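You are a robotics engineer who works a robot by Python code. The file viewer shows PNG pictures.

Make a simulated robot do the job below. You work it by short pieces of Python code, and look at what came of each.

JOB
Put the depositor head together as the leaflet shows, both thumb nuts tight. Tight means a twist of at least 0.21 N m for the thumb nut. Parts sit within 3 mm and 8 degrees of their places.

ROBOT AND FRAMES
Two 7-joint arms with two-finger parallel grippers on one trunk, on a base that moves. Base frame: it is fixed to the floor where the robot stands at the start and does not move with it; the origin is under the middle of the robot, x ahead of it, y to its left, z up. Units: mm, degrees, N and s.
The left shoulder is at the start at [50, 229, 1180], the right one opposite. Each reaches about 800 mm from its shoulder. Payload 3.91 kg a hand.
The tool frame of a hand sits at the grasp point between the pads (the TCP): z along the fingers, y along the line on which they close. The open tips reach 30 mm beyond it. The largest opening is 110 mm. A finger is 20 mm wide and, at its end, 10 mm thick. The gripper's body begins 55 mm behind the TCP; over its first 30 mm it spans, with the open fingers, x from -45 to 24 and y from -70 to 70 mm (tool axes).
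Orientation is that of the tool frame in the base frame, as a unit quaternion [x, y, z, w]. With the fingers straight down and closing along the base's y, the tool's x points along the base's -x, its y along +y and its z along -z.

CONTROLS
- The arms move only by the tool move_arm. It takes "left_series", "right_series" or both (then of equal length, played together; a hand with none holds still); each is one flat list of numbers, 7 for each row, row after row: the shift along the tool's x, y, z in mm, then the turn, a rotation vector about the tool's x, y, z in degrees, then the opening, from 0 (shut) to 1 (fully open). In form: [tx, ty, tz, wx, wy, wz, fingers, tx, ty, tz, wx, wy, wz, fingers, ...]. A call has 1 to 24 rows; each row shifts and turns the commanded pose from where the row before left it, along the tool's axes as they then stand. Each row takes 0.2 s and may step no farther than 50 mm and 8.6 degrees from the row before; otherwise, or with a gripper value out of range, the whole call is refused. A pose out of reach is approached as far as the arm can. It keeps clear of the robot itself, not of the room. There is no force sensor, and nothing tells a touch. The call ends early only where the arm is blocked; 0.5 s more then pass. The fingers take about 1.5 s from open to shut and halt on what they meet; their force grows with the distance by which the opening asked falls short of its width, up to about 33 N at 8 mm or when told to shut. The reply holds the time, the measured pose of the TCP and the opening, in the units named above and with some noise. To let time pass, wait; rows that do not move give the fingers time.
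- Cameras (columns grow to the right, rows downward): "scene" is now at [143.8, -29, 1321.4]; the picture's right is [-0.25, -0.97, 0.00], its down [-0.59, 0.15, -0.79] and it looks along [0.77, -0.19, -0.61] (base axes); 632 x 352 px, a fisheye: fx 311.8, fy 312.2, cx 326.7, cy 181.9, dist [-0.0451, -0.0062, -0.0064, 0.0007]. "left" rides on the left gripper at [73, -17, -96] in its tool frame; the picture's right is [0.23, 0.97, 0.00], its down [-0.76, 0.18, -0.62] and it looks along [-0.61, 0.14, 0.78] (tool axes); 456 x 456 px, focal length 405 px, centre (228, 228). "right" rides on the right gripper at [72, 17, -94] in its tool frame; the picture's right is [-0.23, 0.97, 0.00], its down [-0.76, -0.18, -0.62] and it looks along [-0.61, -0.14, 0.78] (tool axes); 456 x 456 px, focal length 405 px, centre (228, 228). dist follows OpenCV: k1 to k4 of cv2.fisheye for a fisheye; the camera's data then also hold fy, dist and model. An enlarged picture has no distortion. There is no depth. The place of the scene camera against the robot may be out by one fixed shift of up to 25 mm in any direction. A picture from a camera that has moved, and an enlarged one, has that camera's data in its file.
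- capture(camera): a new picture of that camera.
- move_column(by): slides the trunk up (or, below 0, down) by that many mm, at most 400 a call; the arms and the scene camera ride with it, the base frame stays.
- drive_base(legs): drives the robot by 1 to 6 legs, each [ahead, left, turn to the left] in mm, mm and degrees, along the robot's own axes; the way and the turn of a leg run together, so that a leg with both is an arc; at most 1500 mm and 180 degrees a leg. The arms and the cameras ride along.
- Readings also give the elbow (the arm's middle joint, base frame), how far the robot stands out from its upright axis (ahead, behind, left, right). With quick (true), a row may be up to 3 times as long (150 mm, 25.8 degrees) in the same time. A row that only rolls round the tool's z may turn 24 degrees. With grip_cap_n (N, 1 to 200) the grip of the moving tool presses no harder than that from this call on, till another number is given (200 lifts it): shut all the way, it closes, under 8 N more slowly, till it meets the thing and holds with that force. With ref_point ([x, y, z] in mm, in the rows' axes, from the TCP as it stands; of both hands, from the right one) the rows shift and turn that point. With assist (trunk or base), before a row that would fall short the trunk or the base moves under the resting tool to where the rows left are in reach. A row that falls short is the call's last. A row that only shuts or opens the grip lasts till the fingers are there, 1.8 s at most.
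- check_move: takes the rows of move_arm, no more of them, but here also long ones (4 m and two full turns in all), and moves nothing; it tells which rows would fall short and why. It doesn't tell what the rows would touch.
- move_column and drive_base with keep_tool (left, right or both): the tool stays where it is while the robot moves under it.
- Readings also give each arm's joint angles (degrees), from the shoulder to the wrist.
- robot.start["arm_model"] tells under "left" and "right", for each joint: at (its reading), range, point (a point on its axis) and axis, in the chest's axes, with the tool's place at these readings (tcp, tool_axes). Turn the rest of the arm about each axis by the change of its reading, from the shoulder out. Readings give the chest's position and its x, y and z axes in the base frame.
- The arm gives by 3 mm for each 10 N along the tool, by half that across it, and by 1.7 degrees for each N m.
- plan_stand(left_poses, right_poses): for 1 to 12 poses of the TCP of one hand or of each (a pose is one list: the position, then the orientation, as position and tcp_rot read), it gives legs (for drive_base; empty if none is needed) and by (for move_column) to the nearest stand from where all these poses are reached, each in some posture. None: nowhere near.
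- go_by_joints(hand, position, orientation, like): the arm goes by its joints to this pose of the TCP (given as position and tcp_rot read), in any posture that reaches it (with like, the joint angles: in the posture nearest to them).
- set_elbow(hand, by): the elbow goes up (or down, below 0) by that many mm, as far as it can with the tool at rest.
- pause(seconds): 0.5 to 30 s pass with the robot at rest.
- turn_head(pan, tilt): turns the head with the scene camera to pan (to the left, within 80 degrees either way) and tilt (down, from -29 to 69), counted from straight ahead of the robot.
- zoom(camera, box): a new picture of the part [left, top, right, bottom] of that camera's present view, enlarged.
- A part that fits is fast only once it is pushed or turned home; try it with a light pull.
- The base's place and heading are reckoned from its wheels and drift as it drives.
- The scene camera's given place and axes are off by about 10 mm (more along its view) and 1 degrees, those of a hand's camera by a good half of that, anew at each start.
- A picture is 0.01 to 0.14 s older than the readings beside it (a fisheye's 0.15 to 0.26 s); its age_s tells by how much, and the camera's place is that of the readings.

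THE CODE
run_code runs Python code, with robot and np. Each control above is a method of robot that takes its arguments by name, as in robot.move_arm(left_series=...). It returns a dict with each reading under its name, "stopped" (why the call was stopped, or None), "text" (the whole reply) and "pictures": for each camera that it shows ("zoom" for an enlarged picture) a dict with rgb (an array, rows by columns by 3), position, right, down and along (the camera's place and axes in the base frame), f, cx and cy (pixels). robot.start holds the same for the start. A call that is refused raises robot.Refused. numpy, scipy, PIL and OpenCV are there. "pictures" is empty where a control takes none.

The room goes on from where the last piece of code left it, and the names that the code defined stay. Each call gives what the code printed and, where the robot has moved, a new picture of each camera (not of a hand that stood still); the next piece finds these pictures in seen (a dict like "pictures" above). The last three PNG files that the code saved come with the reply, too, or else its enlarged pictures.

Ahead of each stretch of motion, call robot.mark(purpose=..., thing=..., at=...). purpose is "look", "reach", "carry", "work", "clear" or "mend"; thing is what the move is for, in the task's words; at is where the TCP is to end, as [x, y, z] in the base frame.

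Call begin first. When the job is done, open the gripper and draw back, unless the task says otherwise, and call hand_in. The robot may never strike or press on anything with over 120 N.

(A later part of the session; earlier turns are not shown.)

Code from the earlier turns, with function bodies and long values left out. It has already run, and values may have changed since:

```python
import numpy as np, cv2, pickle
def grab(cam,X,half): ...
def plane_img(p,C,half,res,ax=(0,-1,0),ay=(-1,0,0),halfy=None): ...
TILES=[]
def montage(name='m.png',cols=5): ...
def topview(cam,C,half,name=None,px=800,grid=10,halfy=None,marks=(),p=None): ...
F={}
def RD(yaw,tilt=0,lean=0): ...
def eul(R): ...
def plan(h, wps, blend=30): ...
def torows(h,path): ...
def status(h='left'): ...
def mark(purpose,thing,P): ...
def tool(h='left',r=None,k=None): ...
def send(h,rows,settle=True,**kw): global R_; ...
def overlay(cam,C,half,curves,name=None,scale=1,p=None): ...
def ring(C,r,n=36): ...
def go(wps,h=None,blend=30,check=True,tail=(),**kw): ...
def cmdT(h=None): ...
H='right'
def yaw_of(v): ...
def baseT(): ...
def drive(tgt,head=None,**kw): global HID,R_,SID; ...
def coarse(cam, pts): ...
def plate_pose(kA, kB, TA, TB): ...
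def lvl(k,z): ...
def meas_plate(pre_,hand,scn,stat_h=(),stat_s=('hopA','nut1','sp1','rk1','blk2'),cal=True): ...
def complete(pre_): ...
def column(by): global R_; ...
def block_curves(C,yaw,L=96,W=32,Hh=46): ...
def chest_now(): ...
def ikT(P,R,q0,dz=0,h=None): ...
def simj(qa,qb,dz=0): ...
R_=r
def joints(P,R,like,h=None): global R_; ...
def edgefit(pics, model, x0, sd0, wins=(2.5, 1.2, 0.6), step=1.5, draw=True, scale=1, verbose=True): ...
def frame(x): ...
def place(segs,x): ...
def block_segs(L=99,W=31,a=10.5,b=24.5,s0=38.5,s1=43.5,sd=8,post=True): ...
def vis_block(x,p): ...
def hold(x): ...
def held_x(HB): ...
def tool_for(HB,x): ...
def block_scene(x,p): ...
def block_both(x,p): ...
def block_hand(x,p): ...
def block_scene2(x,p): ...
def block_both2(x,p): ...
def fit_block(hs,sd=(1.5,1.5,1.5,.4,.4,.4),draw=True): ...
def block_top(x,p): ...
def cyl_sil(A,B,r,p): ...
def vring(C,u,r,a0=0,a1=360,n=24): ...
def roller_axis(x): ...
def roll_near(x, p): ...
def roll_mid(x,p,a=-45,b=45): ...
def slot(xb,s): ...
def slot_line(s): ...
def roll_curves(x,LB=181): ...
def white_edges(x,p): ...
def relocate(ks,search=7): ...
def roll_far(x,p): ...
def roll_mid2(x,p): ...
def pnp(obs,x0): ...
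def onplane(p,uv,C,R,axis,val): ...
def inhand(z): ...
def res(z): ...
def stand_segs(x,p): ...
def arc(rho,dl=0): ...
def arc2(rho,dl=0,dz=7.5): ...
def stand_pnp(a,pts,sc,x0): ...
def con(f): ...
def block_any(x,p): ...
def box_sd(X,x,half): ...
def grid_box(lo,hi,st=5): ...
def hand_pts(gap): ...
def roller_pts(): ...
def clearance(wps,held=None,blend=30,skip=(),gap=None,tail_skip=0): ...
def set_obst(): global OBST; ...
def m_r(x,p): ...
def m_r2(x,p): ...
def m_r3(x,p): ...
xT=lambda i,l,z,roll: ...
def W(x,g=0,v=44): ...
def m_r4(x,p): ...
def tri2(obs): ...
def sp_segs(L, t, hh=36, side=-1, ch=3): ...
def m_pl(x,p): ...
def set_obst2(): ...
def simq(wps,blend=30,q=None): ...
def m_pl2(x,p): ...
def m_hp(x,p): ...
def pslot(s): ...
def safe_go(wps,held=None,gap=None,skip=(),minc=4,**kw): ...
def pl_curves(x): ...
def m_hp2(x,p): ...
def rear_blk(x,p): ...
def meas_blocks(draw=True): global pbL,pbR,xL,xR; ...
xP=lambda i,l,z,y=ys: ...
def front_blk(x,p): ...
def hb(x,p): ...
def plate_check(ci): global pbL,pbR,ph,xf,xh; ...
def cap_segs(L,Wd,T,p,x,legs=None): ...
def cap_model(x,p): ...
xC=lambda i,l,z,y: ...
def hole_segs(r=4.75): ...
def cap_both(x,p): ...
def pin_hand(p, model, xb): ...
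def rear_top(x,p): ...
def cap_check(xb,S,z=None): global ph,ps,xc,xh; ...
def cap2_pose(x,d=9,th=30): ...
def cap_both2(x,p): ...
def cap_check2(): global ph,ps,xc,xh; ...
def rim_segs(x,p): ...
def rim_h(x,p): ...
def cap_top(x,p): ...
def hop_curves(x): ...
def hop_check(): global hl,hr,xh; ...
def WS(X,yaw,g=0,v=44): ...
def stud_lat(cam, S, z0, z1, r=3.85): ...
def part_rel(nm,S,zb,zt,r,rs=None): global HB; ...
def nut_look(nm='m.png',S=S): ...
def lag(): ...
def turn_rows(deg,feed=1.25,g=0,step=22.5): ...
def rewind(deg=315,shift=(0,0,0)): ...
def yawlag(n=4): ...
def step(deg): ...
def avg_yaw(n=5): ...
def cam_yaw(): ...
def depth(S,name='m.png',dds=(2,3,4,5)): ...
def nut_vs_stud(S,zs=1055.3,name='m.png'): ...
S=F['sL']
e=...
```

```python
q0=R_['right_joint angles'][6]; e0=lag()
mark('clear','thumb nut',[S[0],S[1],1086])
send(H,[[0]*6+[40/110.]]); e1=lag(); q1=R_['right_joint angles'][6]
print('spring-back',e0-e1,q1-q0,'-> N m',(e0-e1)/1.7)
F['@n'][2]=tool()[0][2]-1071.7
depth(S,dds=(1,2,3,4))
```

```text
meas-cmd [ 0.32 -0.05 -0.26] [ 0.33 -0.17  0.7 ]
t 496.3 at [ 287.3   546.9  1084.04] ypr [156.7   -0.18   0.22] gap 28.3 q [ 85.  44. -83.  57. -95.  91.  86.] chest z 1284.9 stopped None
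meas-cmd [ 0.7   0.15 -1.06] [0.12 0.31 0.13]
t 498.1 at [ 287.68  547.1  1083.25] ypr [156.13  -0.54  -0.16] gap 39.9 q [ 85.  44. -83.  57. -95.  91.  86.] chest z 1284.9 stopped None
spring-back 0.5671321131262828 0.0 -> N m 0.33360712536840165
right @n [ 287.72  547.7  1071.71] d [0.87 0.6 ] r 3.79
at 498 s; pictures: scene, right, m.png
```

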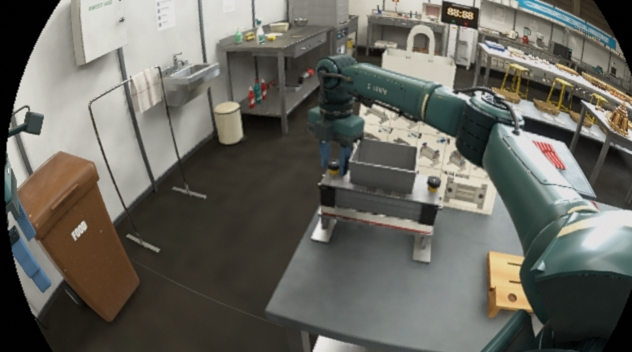

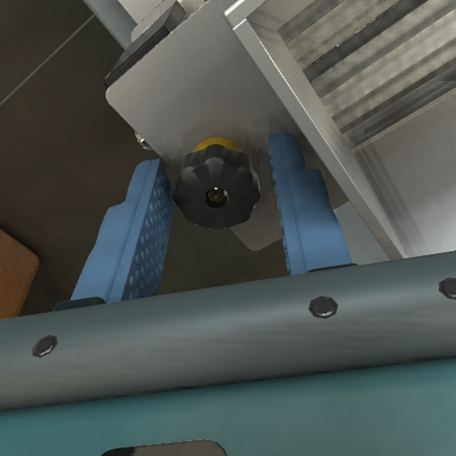

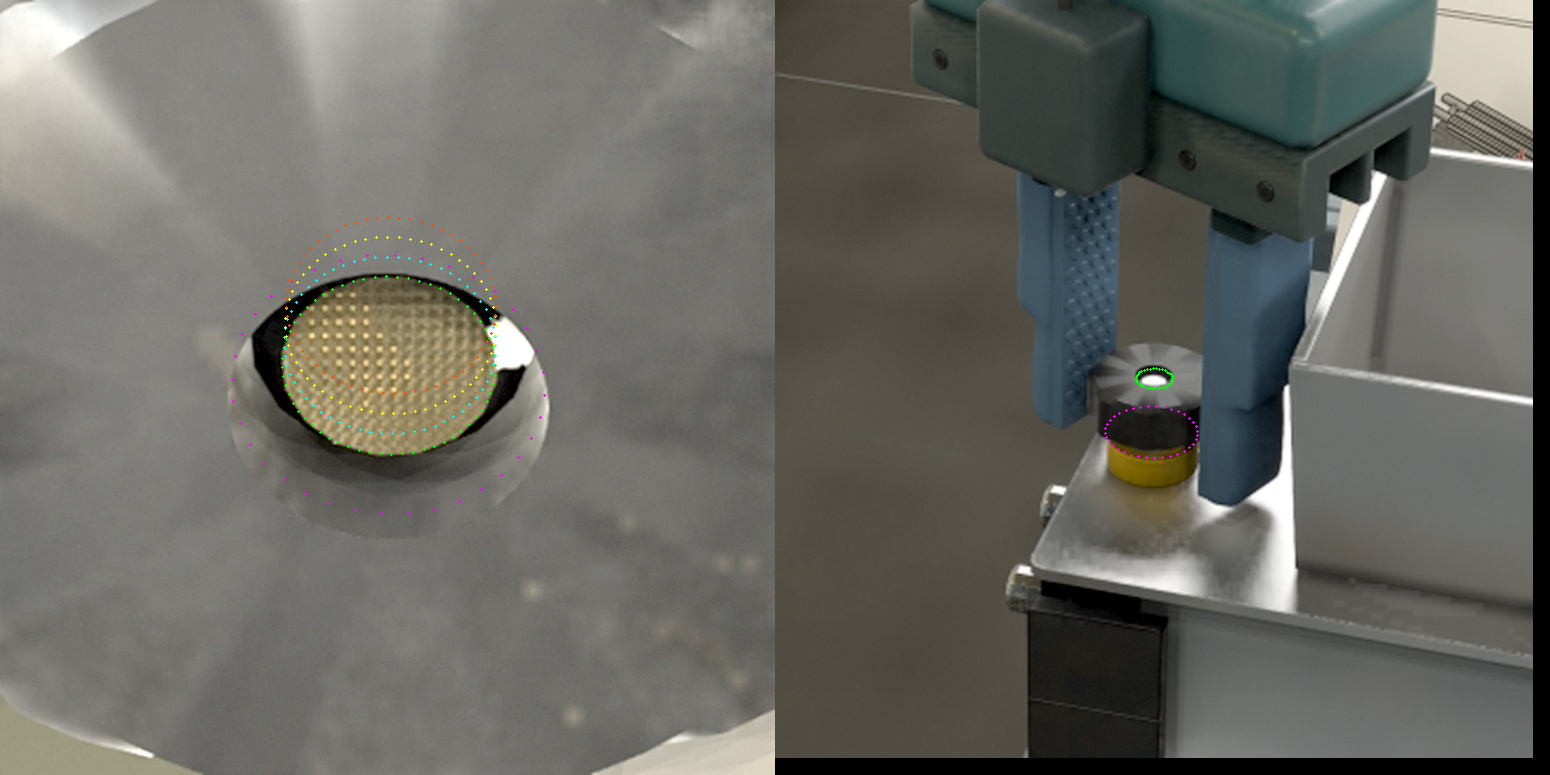

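```python
r=robot.capture(camera='right'); print([k for k in r.keys()])
print(r['text'][:1500])
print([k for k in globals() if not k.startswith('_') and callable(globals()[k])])
print(OBST.keys() if hasattr(OBST,'keys') else OBST)
```

```text
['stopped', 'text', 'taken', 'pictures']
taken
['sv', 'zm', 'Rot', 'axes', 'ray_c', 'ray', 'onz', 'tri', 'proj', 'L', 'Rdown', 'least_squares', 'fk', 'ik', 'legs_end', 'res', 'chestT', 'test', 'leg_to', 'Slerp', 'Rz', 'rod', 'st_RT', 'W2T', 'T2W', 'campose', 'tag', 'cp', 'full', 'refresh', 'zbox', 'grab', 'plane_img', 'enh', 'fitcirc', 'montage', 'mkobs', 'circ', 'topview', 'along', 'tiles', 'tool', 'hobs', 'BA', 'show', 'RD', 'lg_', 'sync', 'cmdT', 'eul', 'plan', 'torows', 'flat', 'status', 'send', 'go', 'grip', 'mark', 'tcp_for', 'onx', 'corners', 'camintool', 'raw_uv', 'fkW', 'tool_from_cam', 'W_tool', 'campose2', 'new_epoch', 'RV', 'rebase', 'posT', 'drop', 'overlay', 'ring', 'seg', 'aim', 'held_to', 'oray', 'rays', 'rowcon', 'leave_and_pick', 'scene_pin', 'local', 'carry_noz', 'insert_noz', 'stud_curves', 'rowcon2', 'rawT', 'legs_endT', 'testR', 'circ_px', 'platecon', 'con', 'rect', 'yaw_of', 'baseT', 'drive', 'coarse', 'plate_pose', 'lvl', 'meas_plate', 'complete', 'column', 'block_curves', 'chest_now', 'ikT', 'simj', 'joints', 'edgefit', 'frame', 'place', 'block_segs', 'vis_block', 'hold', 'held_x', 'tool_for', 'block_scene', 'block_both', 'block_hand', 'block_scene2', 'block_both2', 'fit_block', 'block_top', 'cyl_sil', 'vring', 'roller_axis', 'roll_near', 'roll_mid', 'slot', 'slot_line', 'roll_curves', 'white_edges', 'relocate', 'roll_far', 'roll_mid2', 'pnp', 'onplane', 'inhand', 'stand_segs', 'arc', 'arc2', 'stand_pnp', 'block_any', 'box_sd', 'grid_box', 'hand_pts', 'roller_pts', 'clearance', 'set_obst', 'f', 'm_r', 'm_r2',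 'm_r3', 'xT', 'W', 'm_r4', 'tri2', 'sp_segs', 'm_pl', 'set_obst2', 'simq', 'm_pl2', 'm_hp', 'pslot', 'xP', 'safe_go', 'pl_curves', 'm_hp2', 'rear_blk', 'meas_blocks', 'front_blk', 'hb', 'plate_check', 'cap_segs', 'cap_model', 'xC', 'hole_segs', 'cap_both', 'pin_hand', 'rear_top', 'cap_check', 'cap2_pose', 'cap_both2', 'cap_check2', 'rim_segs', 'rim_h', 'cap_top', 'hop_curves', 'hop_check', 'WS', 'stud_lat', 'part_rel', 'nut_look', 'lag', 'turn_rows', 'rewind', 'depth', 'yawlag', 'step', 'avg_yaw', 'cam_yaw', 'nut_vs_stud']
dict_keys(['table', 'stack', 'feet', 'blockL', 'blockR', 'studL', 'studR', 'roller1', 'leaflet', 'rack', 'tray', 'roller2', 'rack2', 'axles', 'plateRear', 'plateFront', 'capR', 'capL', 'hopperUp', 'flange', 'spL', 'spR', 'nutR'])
at 498 s; pictures: none, as the robot has not moved
```

```python
print(avg_yaw(10), eul(cmdT()[1]))
TILES.clear()
NR=np.array([290.45,332.1,1071.7])
p=grab('scene',NR,20)
import cv2
# top view of the right nut at its top plane
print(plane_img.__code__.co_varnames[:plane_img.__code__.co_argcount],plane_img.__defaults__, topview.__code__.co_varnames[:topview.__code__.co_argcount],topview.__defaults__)
cur=[np.array([NR+np.array([r*np.cos(a),r*np.sin(a),0]) for r in np.arange(5,17,.7)]) for a in np.radians([171+22.5+90*k for k in range(2)])]
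overlay(None,None,None,cur+[ring(NR,4.3)],p=p,scale=1.8); montage('m.png')
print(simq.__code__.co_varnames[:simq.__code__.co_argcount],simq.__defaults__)
```

```text
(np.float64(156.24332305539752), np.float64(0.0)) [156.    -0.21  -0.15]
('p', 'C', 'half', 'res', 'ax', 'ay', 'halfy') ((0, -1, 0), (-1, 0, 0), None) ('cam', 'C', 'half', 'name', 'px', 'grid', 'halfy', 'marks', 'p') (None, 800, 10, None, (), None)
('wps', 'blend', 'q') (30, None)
at 498 s; pictures: m.png
```

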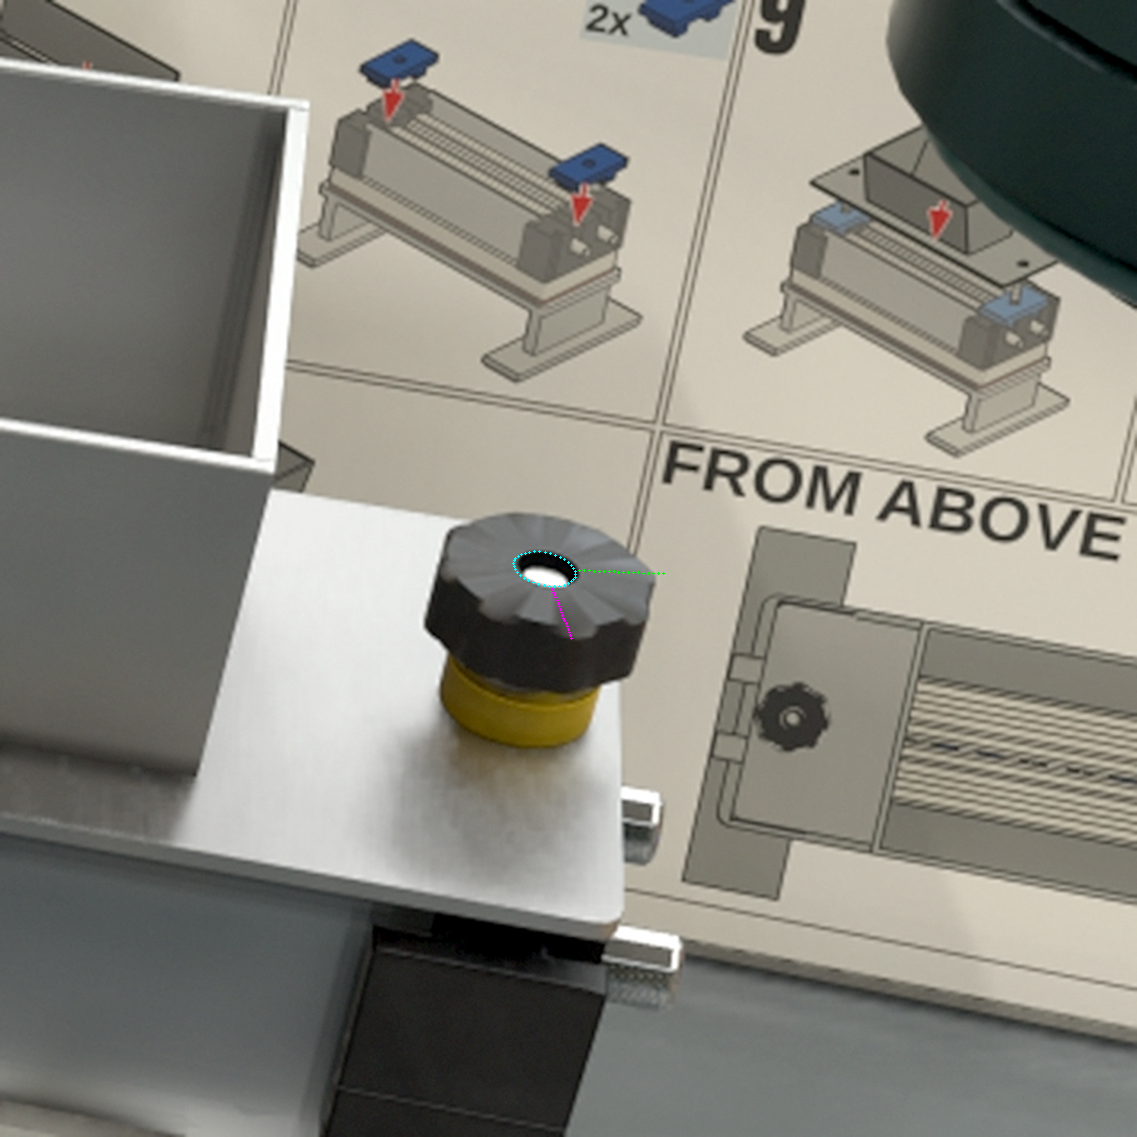

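```python
P0,R0=cmdT()
OBST['nutL']=([287.4,547.3,1066.0,0,0,0],[11,11,6])
Rn=RD(173)
wps=[(np.array([P0[0],P0[1]+1,1162.]),R0,38,110),(np.array([290.3,332.0,1162.]),Rn,38,220),(np.array([290.3,332.0,1112.]),Rn,38,90)]
print(clearance(wps,gap=40,skip=('studL','spL','nutL'),blend=14))
print(simq(wps,blend=14))
```

```text
clearance (mm,row of 5): [(('hand', 'hopperUp'), (0.1, 1.2)), (('hand', 'flange'), (10.7, 0.1)), (('hand', 'nutR'), (12.6, 5.0)), (('hand', 'capL'), (13.7, 0.1)), (('hand', 'studR'), (19.7, 5.0)), (('hand', 'blockL'), (21.8, 0.1)), (('hand', 'plateFront'), (23.0, 0.1))]
{('hand', 'blockL'): (21.8, 0.1), ('hand', 'plateFront'): (23.0, 0.1), ('hand', 'capL'): (13.7, 0.1), ('hand', 'hopperUp'): (0.1, 1.2), ('hand', 'flange'): (10.7, 0.1), ('hand', 'nutR'): (12.6, 5.0), ('hand', 'studR'): (19.7, 5.0)}
[ 287.  548. 1138.] [ 88.  43. -76.  56. -98. 100.  86.] 0.0
[ 288.  485. 1162.] [ 91.  54. -79.  68. -94. 102.  82.] 0.0
[ 289.  402. 1162.] [ 90.  68. -77.  79. -92. 102.  73.] 0.0
[ 290.  332. 1149.] [ 86.  79. -76.  85. -92. 100.  62.] 0.0
[ 290.  332. 1112.] [ 82.  80. -77.  86. -92.  95.  63.] 0.0
None
at 498 s; pictures: none, as the robot has not moved
```

```python
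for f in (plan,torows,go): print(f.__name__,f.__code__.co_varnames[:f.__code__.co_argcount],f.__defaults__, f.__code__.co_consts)
import dis
for sp in ((20,40,15),(1,1,.5)):
    wps=[(np.array([P0[0],P0[1]+1,1162.]),R0,38,sp[0]),(np.array([290.3,332.0,1162.]),Rn,38,sp[1]),(np.array([290.3,332.0,1112.]),Rn,38,sp[2])]
    try:
        clearance(wps,gap=40,skip=('studL','spL','nutL'),blend=14); simq(wps,blend=14)
    except Exception as e: print(e)
```

```text
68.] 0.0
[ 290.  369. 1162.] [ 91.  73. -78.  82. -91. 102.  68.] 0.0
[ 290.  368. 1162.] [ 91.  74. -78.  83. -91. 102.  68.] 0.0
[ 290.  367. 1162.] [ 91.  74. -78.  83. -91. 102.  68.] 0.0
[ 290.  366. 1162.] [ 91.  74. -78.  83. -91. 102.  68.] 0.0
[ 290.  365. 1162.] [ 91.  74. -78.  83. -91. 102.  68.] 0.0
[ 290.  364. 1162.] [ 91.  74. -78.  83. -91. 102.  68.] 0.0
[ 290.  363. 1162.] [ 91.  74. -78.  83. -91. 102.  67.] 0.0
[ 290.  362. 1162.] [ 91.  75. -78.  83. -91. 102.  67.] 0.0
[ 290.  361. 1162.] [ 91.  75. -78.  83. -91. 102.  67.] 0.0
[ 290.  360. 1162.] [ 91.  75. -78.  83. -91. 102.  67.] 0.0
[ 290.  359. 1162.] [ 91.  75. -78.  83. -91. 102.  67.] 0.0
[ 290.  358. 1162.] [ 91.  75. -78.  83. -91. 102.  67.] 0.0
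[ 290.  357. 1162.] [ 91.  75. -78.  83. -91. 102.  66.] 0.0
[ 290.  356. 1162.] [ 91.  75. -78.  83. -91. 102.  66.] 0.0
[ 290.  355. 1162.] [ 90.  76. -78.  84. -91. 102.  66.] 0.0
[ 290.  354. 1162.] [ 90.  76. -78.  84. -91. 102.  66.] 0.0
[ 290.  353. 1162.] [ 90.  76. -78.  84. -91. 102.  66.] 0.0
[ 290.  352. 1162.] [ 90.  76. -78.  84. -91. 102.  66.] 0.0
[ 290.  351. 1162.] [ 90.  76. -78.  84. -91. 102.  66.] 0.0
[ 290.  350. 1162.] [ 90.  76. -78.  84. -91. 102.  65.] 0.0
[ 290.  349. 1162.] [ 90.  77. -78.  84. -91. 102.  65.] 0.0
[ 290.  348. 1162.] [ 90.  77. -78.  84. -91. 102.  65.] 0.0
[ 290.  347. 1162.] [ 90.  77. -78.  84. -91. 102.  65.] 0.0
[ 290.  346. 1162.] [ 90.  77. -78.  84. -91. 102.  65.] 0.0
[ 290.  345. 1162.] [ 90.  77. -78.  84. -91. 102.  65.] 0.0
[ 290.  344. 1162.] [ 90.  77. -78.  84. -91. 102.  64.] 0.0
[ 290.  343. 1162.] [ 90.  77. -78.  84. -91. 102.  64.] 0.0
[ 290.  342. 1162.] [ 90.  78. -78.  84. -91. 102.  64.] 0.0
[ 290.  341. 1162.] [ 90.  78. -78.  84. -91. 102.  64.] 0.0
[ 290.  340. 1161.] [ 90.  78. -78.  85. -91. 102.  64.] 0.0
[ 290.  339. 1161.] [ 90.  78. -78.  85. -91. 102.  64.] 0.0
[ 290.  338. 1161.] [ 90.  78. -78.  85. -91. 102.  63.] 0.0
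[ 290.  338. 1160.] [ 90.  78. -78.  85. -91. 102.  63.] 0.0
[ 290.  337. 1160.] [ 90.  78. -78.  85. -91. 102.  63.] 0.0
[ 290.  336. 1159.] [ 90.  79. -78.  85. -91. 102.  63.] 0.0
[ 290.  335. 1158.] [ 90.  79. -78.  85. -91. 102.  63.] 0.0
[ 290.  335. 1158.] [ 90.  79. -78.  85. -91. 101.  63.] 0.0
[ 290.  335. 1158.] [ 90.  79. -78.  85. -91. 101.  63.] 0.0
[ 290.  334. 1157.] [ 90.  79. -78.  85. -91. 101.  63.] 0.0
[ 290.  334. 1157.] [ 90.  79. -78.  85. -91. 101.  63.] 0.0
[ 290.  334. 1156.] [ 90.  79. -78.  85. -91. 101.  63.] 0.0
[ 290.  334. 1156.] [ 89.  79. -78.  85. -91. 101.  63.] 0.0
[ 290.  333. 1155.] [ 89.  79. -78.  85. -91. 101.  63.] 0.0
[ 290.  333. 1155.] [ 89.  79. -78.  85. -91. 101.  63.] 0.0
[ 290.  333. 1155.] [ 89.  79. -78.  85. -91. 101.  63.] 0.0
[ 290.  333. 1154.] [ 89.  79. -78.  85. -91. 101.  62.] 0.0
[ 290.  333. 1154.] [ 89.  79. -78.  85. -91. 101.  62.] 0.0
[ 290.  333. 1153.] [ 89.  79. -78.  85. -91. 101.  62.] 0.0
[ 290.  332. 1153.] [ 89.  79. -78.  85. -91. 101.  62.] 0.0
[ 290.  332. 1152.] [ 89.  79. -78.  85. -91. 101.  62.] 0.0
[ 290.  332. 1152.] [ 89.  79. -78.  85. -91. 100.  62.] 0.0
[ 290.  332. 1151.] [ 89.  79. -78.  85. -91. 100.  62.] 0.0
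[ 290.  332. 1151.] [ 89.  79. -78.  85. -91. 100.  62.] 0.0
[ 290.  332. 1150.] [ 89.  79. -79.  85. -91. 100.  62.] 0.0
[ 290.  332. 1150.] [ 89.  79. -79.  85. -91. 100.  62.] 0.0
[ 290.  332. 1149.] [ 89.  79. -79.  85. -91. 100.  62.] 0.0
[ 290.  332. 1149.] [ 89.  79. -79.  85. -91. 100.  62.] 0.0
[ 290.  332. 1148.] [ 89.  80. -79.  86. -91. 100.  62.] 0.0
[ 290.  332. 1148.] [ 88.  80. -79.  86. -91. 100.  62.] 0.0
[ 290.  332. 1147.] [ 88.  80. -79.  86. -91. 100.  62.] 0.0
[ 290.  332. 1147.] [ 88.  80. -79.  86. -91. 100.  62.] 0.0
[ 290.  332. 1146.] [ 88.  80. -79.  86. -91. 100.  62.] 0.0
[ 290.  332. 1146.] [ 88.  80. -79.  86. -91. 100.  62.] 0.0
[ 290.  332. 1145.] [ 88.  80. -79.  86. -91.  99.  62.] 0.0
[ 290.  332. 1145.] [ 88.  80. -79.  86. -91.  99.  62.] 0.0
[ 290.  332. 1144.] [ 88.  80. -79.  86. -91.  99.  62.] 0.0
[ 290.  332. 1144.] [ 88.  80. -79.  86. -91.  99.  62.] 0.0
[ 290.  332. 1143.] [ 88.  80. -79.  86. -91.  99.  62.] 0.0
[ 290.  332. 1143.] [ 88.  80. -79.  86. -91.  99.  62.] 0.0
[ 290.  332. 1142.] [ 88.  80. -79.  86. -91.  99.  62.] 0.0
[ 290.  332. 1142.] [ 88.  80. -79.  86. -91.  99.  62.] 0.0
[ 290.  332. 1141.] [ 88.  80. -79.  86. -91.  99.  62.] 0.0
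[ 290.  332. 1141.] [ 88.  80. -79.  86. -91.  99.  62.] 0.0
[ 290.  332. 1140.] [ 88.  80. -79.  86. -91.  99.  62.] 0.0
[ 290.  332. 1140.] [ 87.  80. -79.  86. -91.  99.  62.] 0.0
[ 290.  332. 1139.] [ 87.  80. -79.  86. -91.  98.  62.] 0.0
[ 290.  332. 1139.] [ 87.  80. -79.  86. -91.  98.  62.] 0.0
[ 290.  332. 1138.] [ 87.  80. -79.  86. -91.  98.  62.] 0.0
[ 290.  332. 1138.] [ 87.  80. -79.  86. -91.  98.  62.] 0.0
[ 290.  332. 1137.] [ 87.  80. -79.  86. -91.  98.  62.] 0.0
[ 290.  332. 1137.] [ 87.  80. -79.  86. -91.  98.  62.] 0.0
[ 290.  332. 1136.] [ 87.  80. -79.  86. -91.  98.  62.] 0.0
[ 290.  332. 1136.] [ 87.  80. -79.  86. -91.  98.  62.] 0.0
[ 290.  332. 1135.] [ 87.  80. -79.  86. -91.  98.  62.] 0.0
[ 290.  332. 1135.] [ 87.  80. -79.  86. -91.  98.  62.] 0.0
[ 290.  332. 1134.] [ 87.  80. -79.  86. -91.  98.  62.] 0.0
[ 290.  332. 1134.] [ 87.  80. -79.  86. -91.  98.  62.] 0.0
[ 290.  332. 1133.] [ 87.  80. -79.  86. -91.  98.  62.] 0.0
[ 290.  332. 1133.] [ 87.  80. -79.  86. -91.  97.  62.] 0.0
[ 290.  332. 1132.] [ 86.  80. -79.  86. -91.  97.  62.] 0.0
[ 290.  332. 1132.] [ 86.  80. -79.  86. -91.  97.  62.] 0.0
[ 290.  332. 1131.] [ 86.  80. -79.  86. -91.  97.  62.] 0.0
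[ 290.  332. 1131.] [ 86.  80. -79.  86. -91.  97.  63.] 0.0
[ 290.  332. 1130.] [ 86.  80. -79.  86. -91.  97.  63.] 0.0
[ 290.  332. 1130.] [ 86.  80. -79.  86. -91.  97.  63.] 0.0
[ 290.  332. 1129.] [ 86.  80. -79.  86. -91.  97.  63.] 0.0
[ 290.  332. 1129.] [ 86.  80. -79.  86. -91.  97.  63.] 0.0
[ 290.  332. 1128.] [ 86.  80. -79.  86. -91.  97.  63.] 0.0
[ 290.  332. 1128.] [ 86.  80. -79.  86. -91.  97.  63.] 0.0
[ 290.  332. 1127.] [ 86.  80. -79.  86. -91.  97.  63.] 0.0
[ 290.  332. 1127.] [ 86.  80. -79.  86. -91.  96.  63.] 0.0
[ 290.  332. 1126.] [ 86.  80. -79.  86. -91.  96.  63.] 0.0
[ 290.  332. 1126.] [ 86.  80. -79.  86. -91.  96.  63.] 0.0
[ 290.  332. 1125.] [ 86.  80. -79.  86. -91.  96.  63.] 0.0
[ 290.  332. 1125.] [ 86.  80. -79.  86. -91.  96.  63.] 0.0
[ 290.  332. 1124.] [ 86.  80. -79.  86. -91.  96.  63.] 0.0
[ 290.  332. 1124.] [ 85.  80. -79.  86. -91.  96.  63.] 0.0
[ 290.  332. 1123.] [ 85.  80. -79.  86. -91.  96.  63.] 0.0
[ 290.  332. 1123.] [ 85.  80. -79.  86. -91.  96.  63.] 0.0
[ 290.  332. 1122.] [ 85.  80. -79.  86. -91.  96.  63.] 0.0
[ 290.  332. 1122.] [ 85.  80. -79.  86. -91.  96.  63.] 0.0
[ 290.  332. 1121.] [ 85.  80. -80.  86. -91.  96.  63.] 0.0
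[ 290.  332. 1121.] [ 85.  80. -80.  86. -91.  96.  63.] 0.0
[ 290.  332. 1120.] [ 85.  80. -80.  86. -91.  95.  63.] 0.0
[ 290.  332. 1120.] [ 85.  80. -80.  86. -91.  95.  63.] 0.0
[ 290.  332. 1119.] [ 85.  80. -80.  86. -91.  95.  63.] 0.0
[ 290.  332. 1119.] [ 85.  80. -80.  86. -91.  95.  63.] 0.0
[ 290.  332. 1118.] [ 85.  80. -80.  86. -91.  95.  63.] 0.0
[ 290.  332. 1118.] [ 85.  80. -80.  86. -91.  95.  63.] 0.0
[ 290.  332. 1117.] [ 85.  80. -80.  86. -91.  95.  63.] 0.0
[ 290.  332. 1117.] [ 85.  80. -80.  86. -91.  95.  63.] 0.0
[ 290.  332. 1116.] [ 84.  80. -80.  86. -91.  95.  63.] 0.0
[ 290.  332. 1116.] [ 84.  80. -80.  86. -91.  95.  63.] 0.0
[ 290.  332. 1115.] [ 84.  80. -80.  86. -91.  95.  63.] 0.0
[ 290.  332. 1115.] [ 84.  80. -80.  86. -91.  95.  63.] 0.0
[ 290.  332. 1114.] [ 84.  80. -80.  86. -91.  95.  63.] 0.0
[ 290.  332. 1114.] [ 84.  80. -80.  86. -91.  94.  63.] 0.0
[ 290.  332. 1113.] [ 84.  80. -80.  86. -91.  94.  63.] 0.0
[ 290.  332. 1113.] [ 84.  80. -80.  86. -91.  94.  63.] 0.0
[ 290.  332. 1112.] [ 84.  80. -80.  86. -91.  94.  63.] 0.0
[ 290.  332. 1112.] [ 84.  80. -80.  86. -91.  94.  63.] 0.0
at 498 s; pictures: none, as the robot has not moved
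```

```python
wps=[(np.array([P0[0],P0[1]+1.5,1106.]),R0,38,14),(np.array([P0[0],P0[1]+5,1166.]),R0,38,24),(np.array([290.3,329.0,1166.]),Rn,38,40),(np.array([290.3,331.8,1112.]),Rn,38,16)]
o=clearance(wps,gap=39,skip=('studL','spL','nutL'),blend=14)
if min(v[0] for v in o.values())>3:
    mark('reach','thumb nut',[290.3,331.8,1085])
    go(wps,blend=14,tail=[0]); lag()
    TILES.clear()
    p=grab(H,NR,24)
    yaw=eul(tool()[1])[0]
    cur=[np.array([NR+np.array([r*np.cos(a),r*np.sin(a),0]) for r in np.arange(5,17,.7)]) for a in np.radians([yaw+22.5+90*k for k in range(4)])]
    overlay(None,None,None,cur+[ring(NR,4.3)],p=p,scale=1.8); overlay('scene',NR+[0,0,15],30,[ring(NR,4.3)],scale=1.2); montage('m.png')
```

```text
clearance (mm,row of 14): [(('hand', 'hopperUp'), (6.7, 0.3)), (('hand', 'flange'), (9.6, 0.3)), (('hand', 'nutR'), (12.2, 14.0)), (('hand', 'capL'), (12.6, 0.3)), (('hand', 'studR'), (19.2, 14.0)), (('hand', 'blockL'), (20.7, 0.3)), (('hand', 'plateFront'), (22.4, 0.3))]
ep 167 15 rows; meas-cmd [ 0.39  0.77 -0.16] [0.11 0.04 0.07]
t 502.9 at [ 290.69  332.57 1111.84] ypr [173.07  -0.05   0.11] gap 0.0 q [ 84.  80. -80.  86. -91.  94.  62.] chest z 1284.9 stopped None
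meas-cmd [ 0.39  0.77 -0.16] [0.11 0.04 0.07]
t 502.9 at [ 290.69  332.57 1111.84] ypr [173.07  -0.05   0.11] gap 0.0 q [ 84.  80. -80.  86. -91.  94.  62.] chest z 1284.9 stopped None
at 503 s; pictures: scene, right, m.png
```

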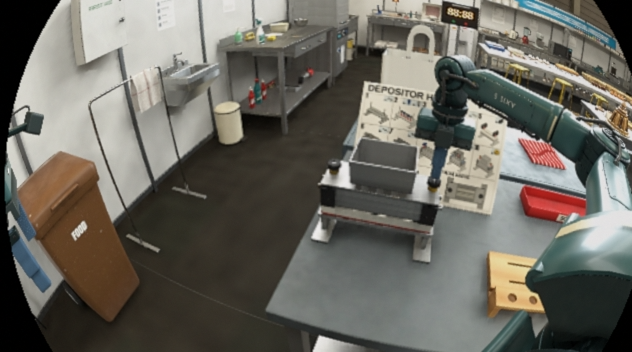

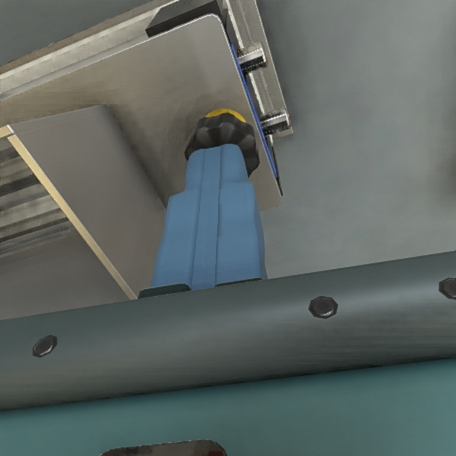

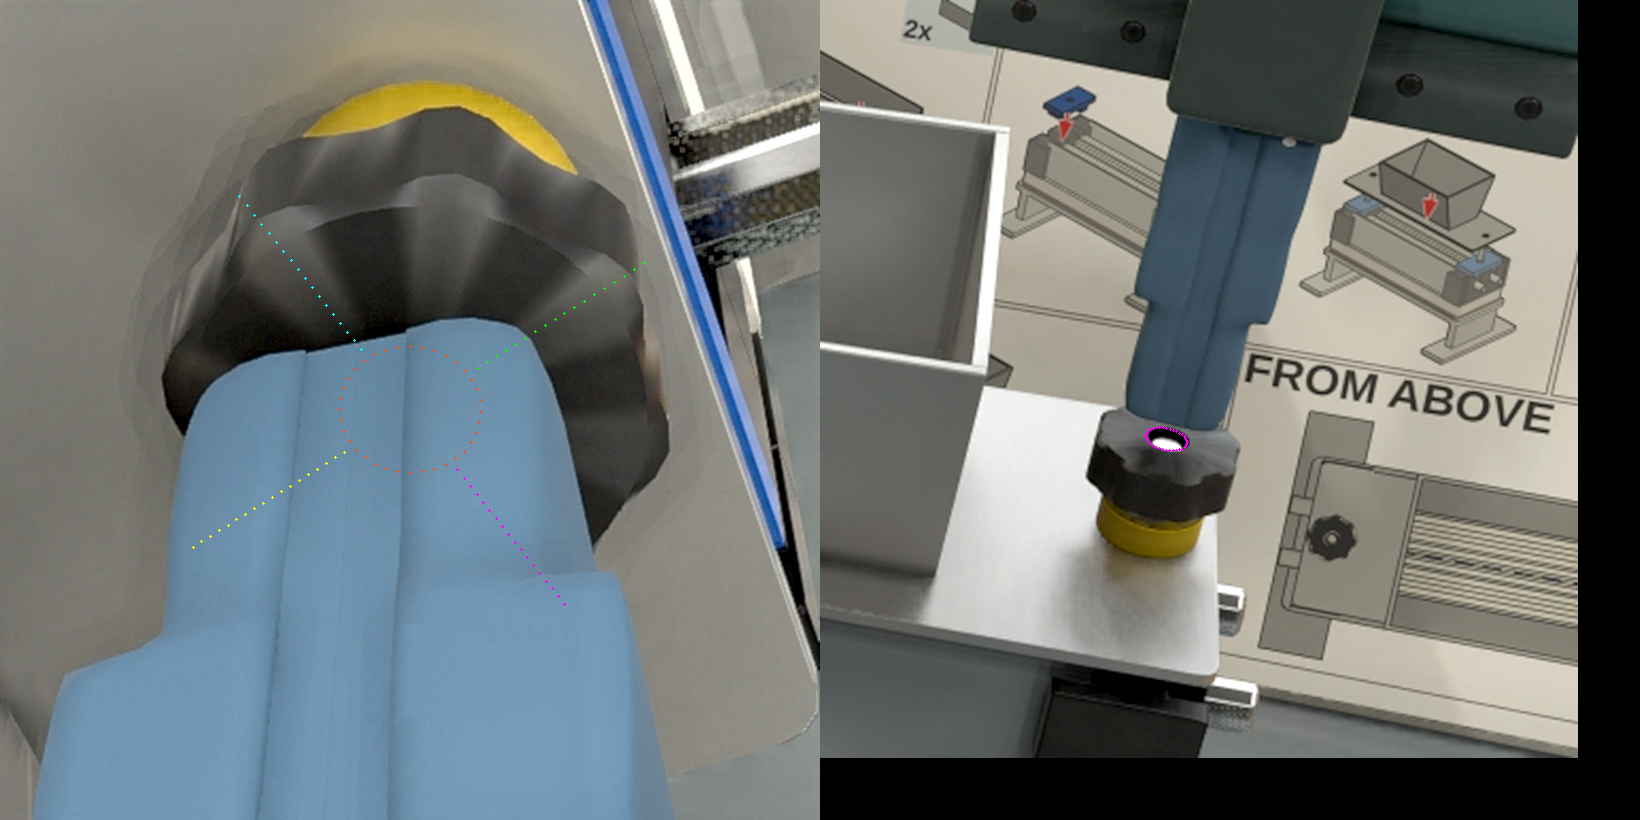

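```python
g=38/110.
send(H,[[0]*6+[g]],settle=False); print(R_['right_finger_gap'])
assert R_['right_finger_gap']>35
send(H,[[0,0,13,0,0,-0.5,g],[0,0,9,0,0,-0.5,g],[0,0,4.5,0,0,0,g],[0]*6+[0]]); e0=lag()
mark('work','thumb nut',[290.3,331.8,1085.5])
e,gp=step(5)
if e-e0<0.6 and gp<27.3: e,gp=step(5)
lag()
```

```text
38.0
meas-cmd [ 0.05 -1.01 -1.31] [-0.09  0.13 -0.2 ]
t 505.9 at [ 290.35  330.79 1084.19] ypr [173.8   -0.12  -0.1 ] gap 26.7 q [ 81.  80. -82.  86. -91.  90.  62.] chest z 1284.9 stopped None
turn 5 lag 1.49 gap 27.0 dz -1.94 q7 64.9 stopped None
meas-cmd [ 0.09 -0.62 -1.94] [-0.14  0.12  1.49]
t 507.0 at [ 290.39  331.18 1083.54] ypr [170.49  -0.1   -0.16] gap 27.0 q [ 81.  80. -82.  86. -92.  90.  65.] chest z 1284.9 stopped None
at 507 s; pictures: scene, right
```

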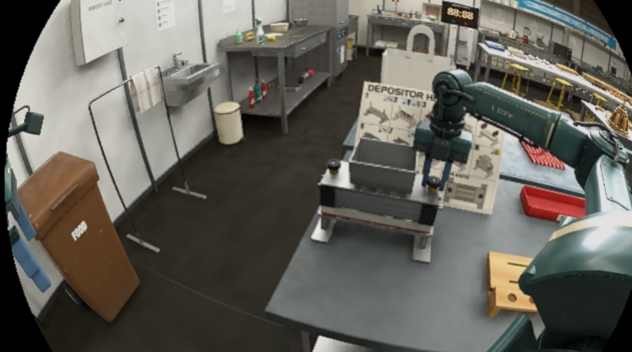

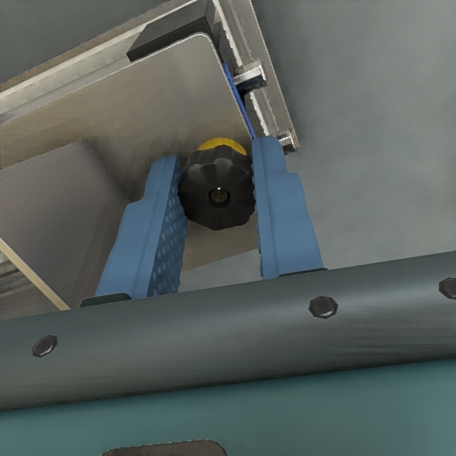

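```python
P0,R0=cmdT()
wps=[(np.array([P0[0],P0[1]-1,1107.]),R0,38,14),(np.array([P0[0]-5,P0[1]-10,1150.]),R0,45,24),(np.array([150.,190.,1165.]),R0,110,38)]
o=clearance(wps,gap=39,skip=('studR','spR','nutR'),blend=20); simq(wps,blend=20)
if min(v[0] for v in o.values())>3:
    mark('clear','thumb nut',[150,190,1165])
    e0=lag(); send(H,[[0]*6+[38/110.]]); e1=lag(); print('spring-back',e0-e1)
    assert R_['right_finger_gap']>35
    go(wps,blend=20); status(H)
```

```text
clearance (mm,row of 10): [(('hand', 'hopperUp'), (7.5, 0.5)), (('hand', 'flange'), (12.0, 0.5)), (('hand', 'capR'), (15.0, 0.5)), (('hand', 'blockR'), (23.1, 0.5))]
[ 290.  331. 1093.] [ 82.  80. -80.  86. -92.  91.  67.] 0.0
[ 290.  331. 1106.] [ 83.  80. -79.  86. -91.  93.  67.] 0.0
[ 288.  327. 1126.] [ 84.  81. -77.  87. -91.  97.  66.] 0.0
[ 283.  320. 1145.] [ 90.  82. -81.  88. -90.  99.  67.] 0.0
[ 260.  297. 1153.] [ 91.  88. -81.  95. -89. 100.  68.] 0.0
[ 236.  273. 1156.] [ 92.  94. -80. 102. -88. 101.  69.] 0.0
[ 211.  249. 1158.] [ 92. 100. -80. 109. -86. 102.  69.] 0.0
[ 187.  226. 1161.] [ 93. 106. -79. 114. -85. 102.  69.] 0.0
[ 162.  202. 1164.] [ 91. 113. -77. 119. -83. 102.  68.] 0.0
[ 150.  190. 1165.] [ 92. 116. -77. 121. -83. 103.  67.] 0.0
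meas-cmd [ 0.09 -0.62 -1.94] [-0.14  0.12  1.49]
t 507.0 at [ 290.39  331.18 1083.54] ypr [170.49  -0.1   -0.16] gap 27.0 q [ 81.  80. -82.  86. -92.  90.  65.] chest z 1284.9 stopped None
meas-cmd [ 0.57  0.89 -2.74] [-0.17  0.04 -0.1 ]
t 508.2 at [ 290.87  332.69 1082.74] ypr [168.9   -0.    -0.18] gap 38.2 q [ 81.  80. -82.  86. -92.  90.  67.] chest z 1284.9 stopped None
spring-back 1.5965962326043026
ep 172 10 rows; meas-cmd [-0.47 -0.67 -0.54] [ 0.23  0.16 -0.12]
t 511.3 at [ 149.53  189.33 1164.46] ypr [168.89  -0.21   0.2 ] gap 109.5 q [ 90. 116. -77. 121. -83. 102.  66.] chest z 1284.8 stopped None
t 511.3 at [ 149.53  189.33 1164.46] ypr [168.89  -0.21   0.2 ] gap 109.5 q [ 90. 116. -77. 121. -83. 102.  66.] chest z 1284.8 stopped None
at 511 s; pictures: scene, right
```

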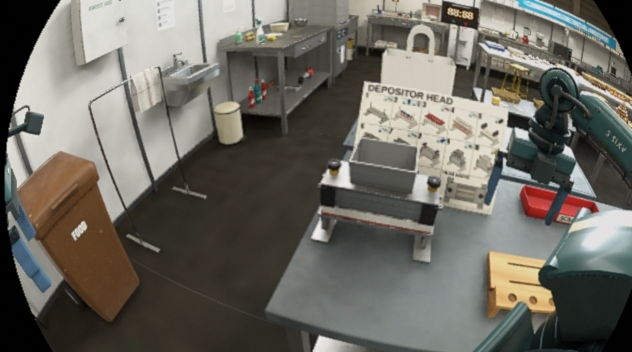

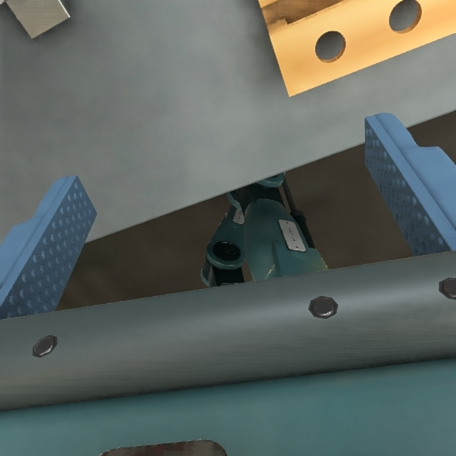

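```python
from PIL import Image
def z(box,name,s=2):
    r=robot.zoom(camera='scene',box=box); im=Image.fromarray(list(r['pictures'].values())[0]['rgb'].astype('uint8'))
    im=im.resize((int(im.width*s),int(im.height*s)),Image.LANCZOS); im.save(name); print(im.size)
z([300,130,460,275],'a.png',2.2)
z([350,75,515,220],'b.png',2.2)
z([305,195,450,270],'c.png',2.4)
```

```text
(1390, 1390)
(1390, 1390)
(1516, 1516)
at 511 s; pictures: a.png, b.png, c.png
```

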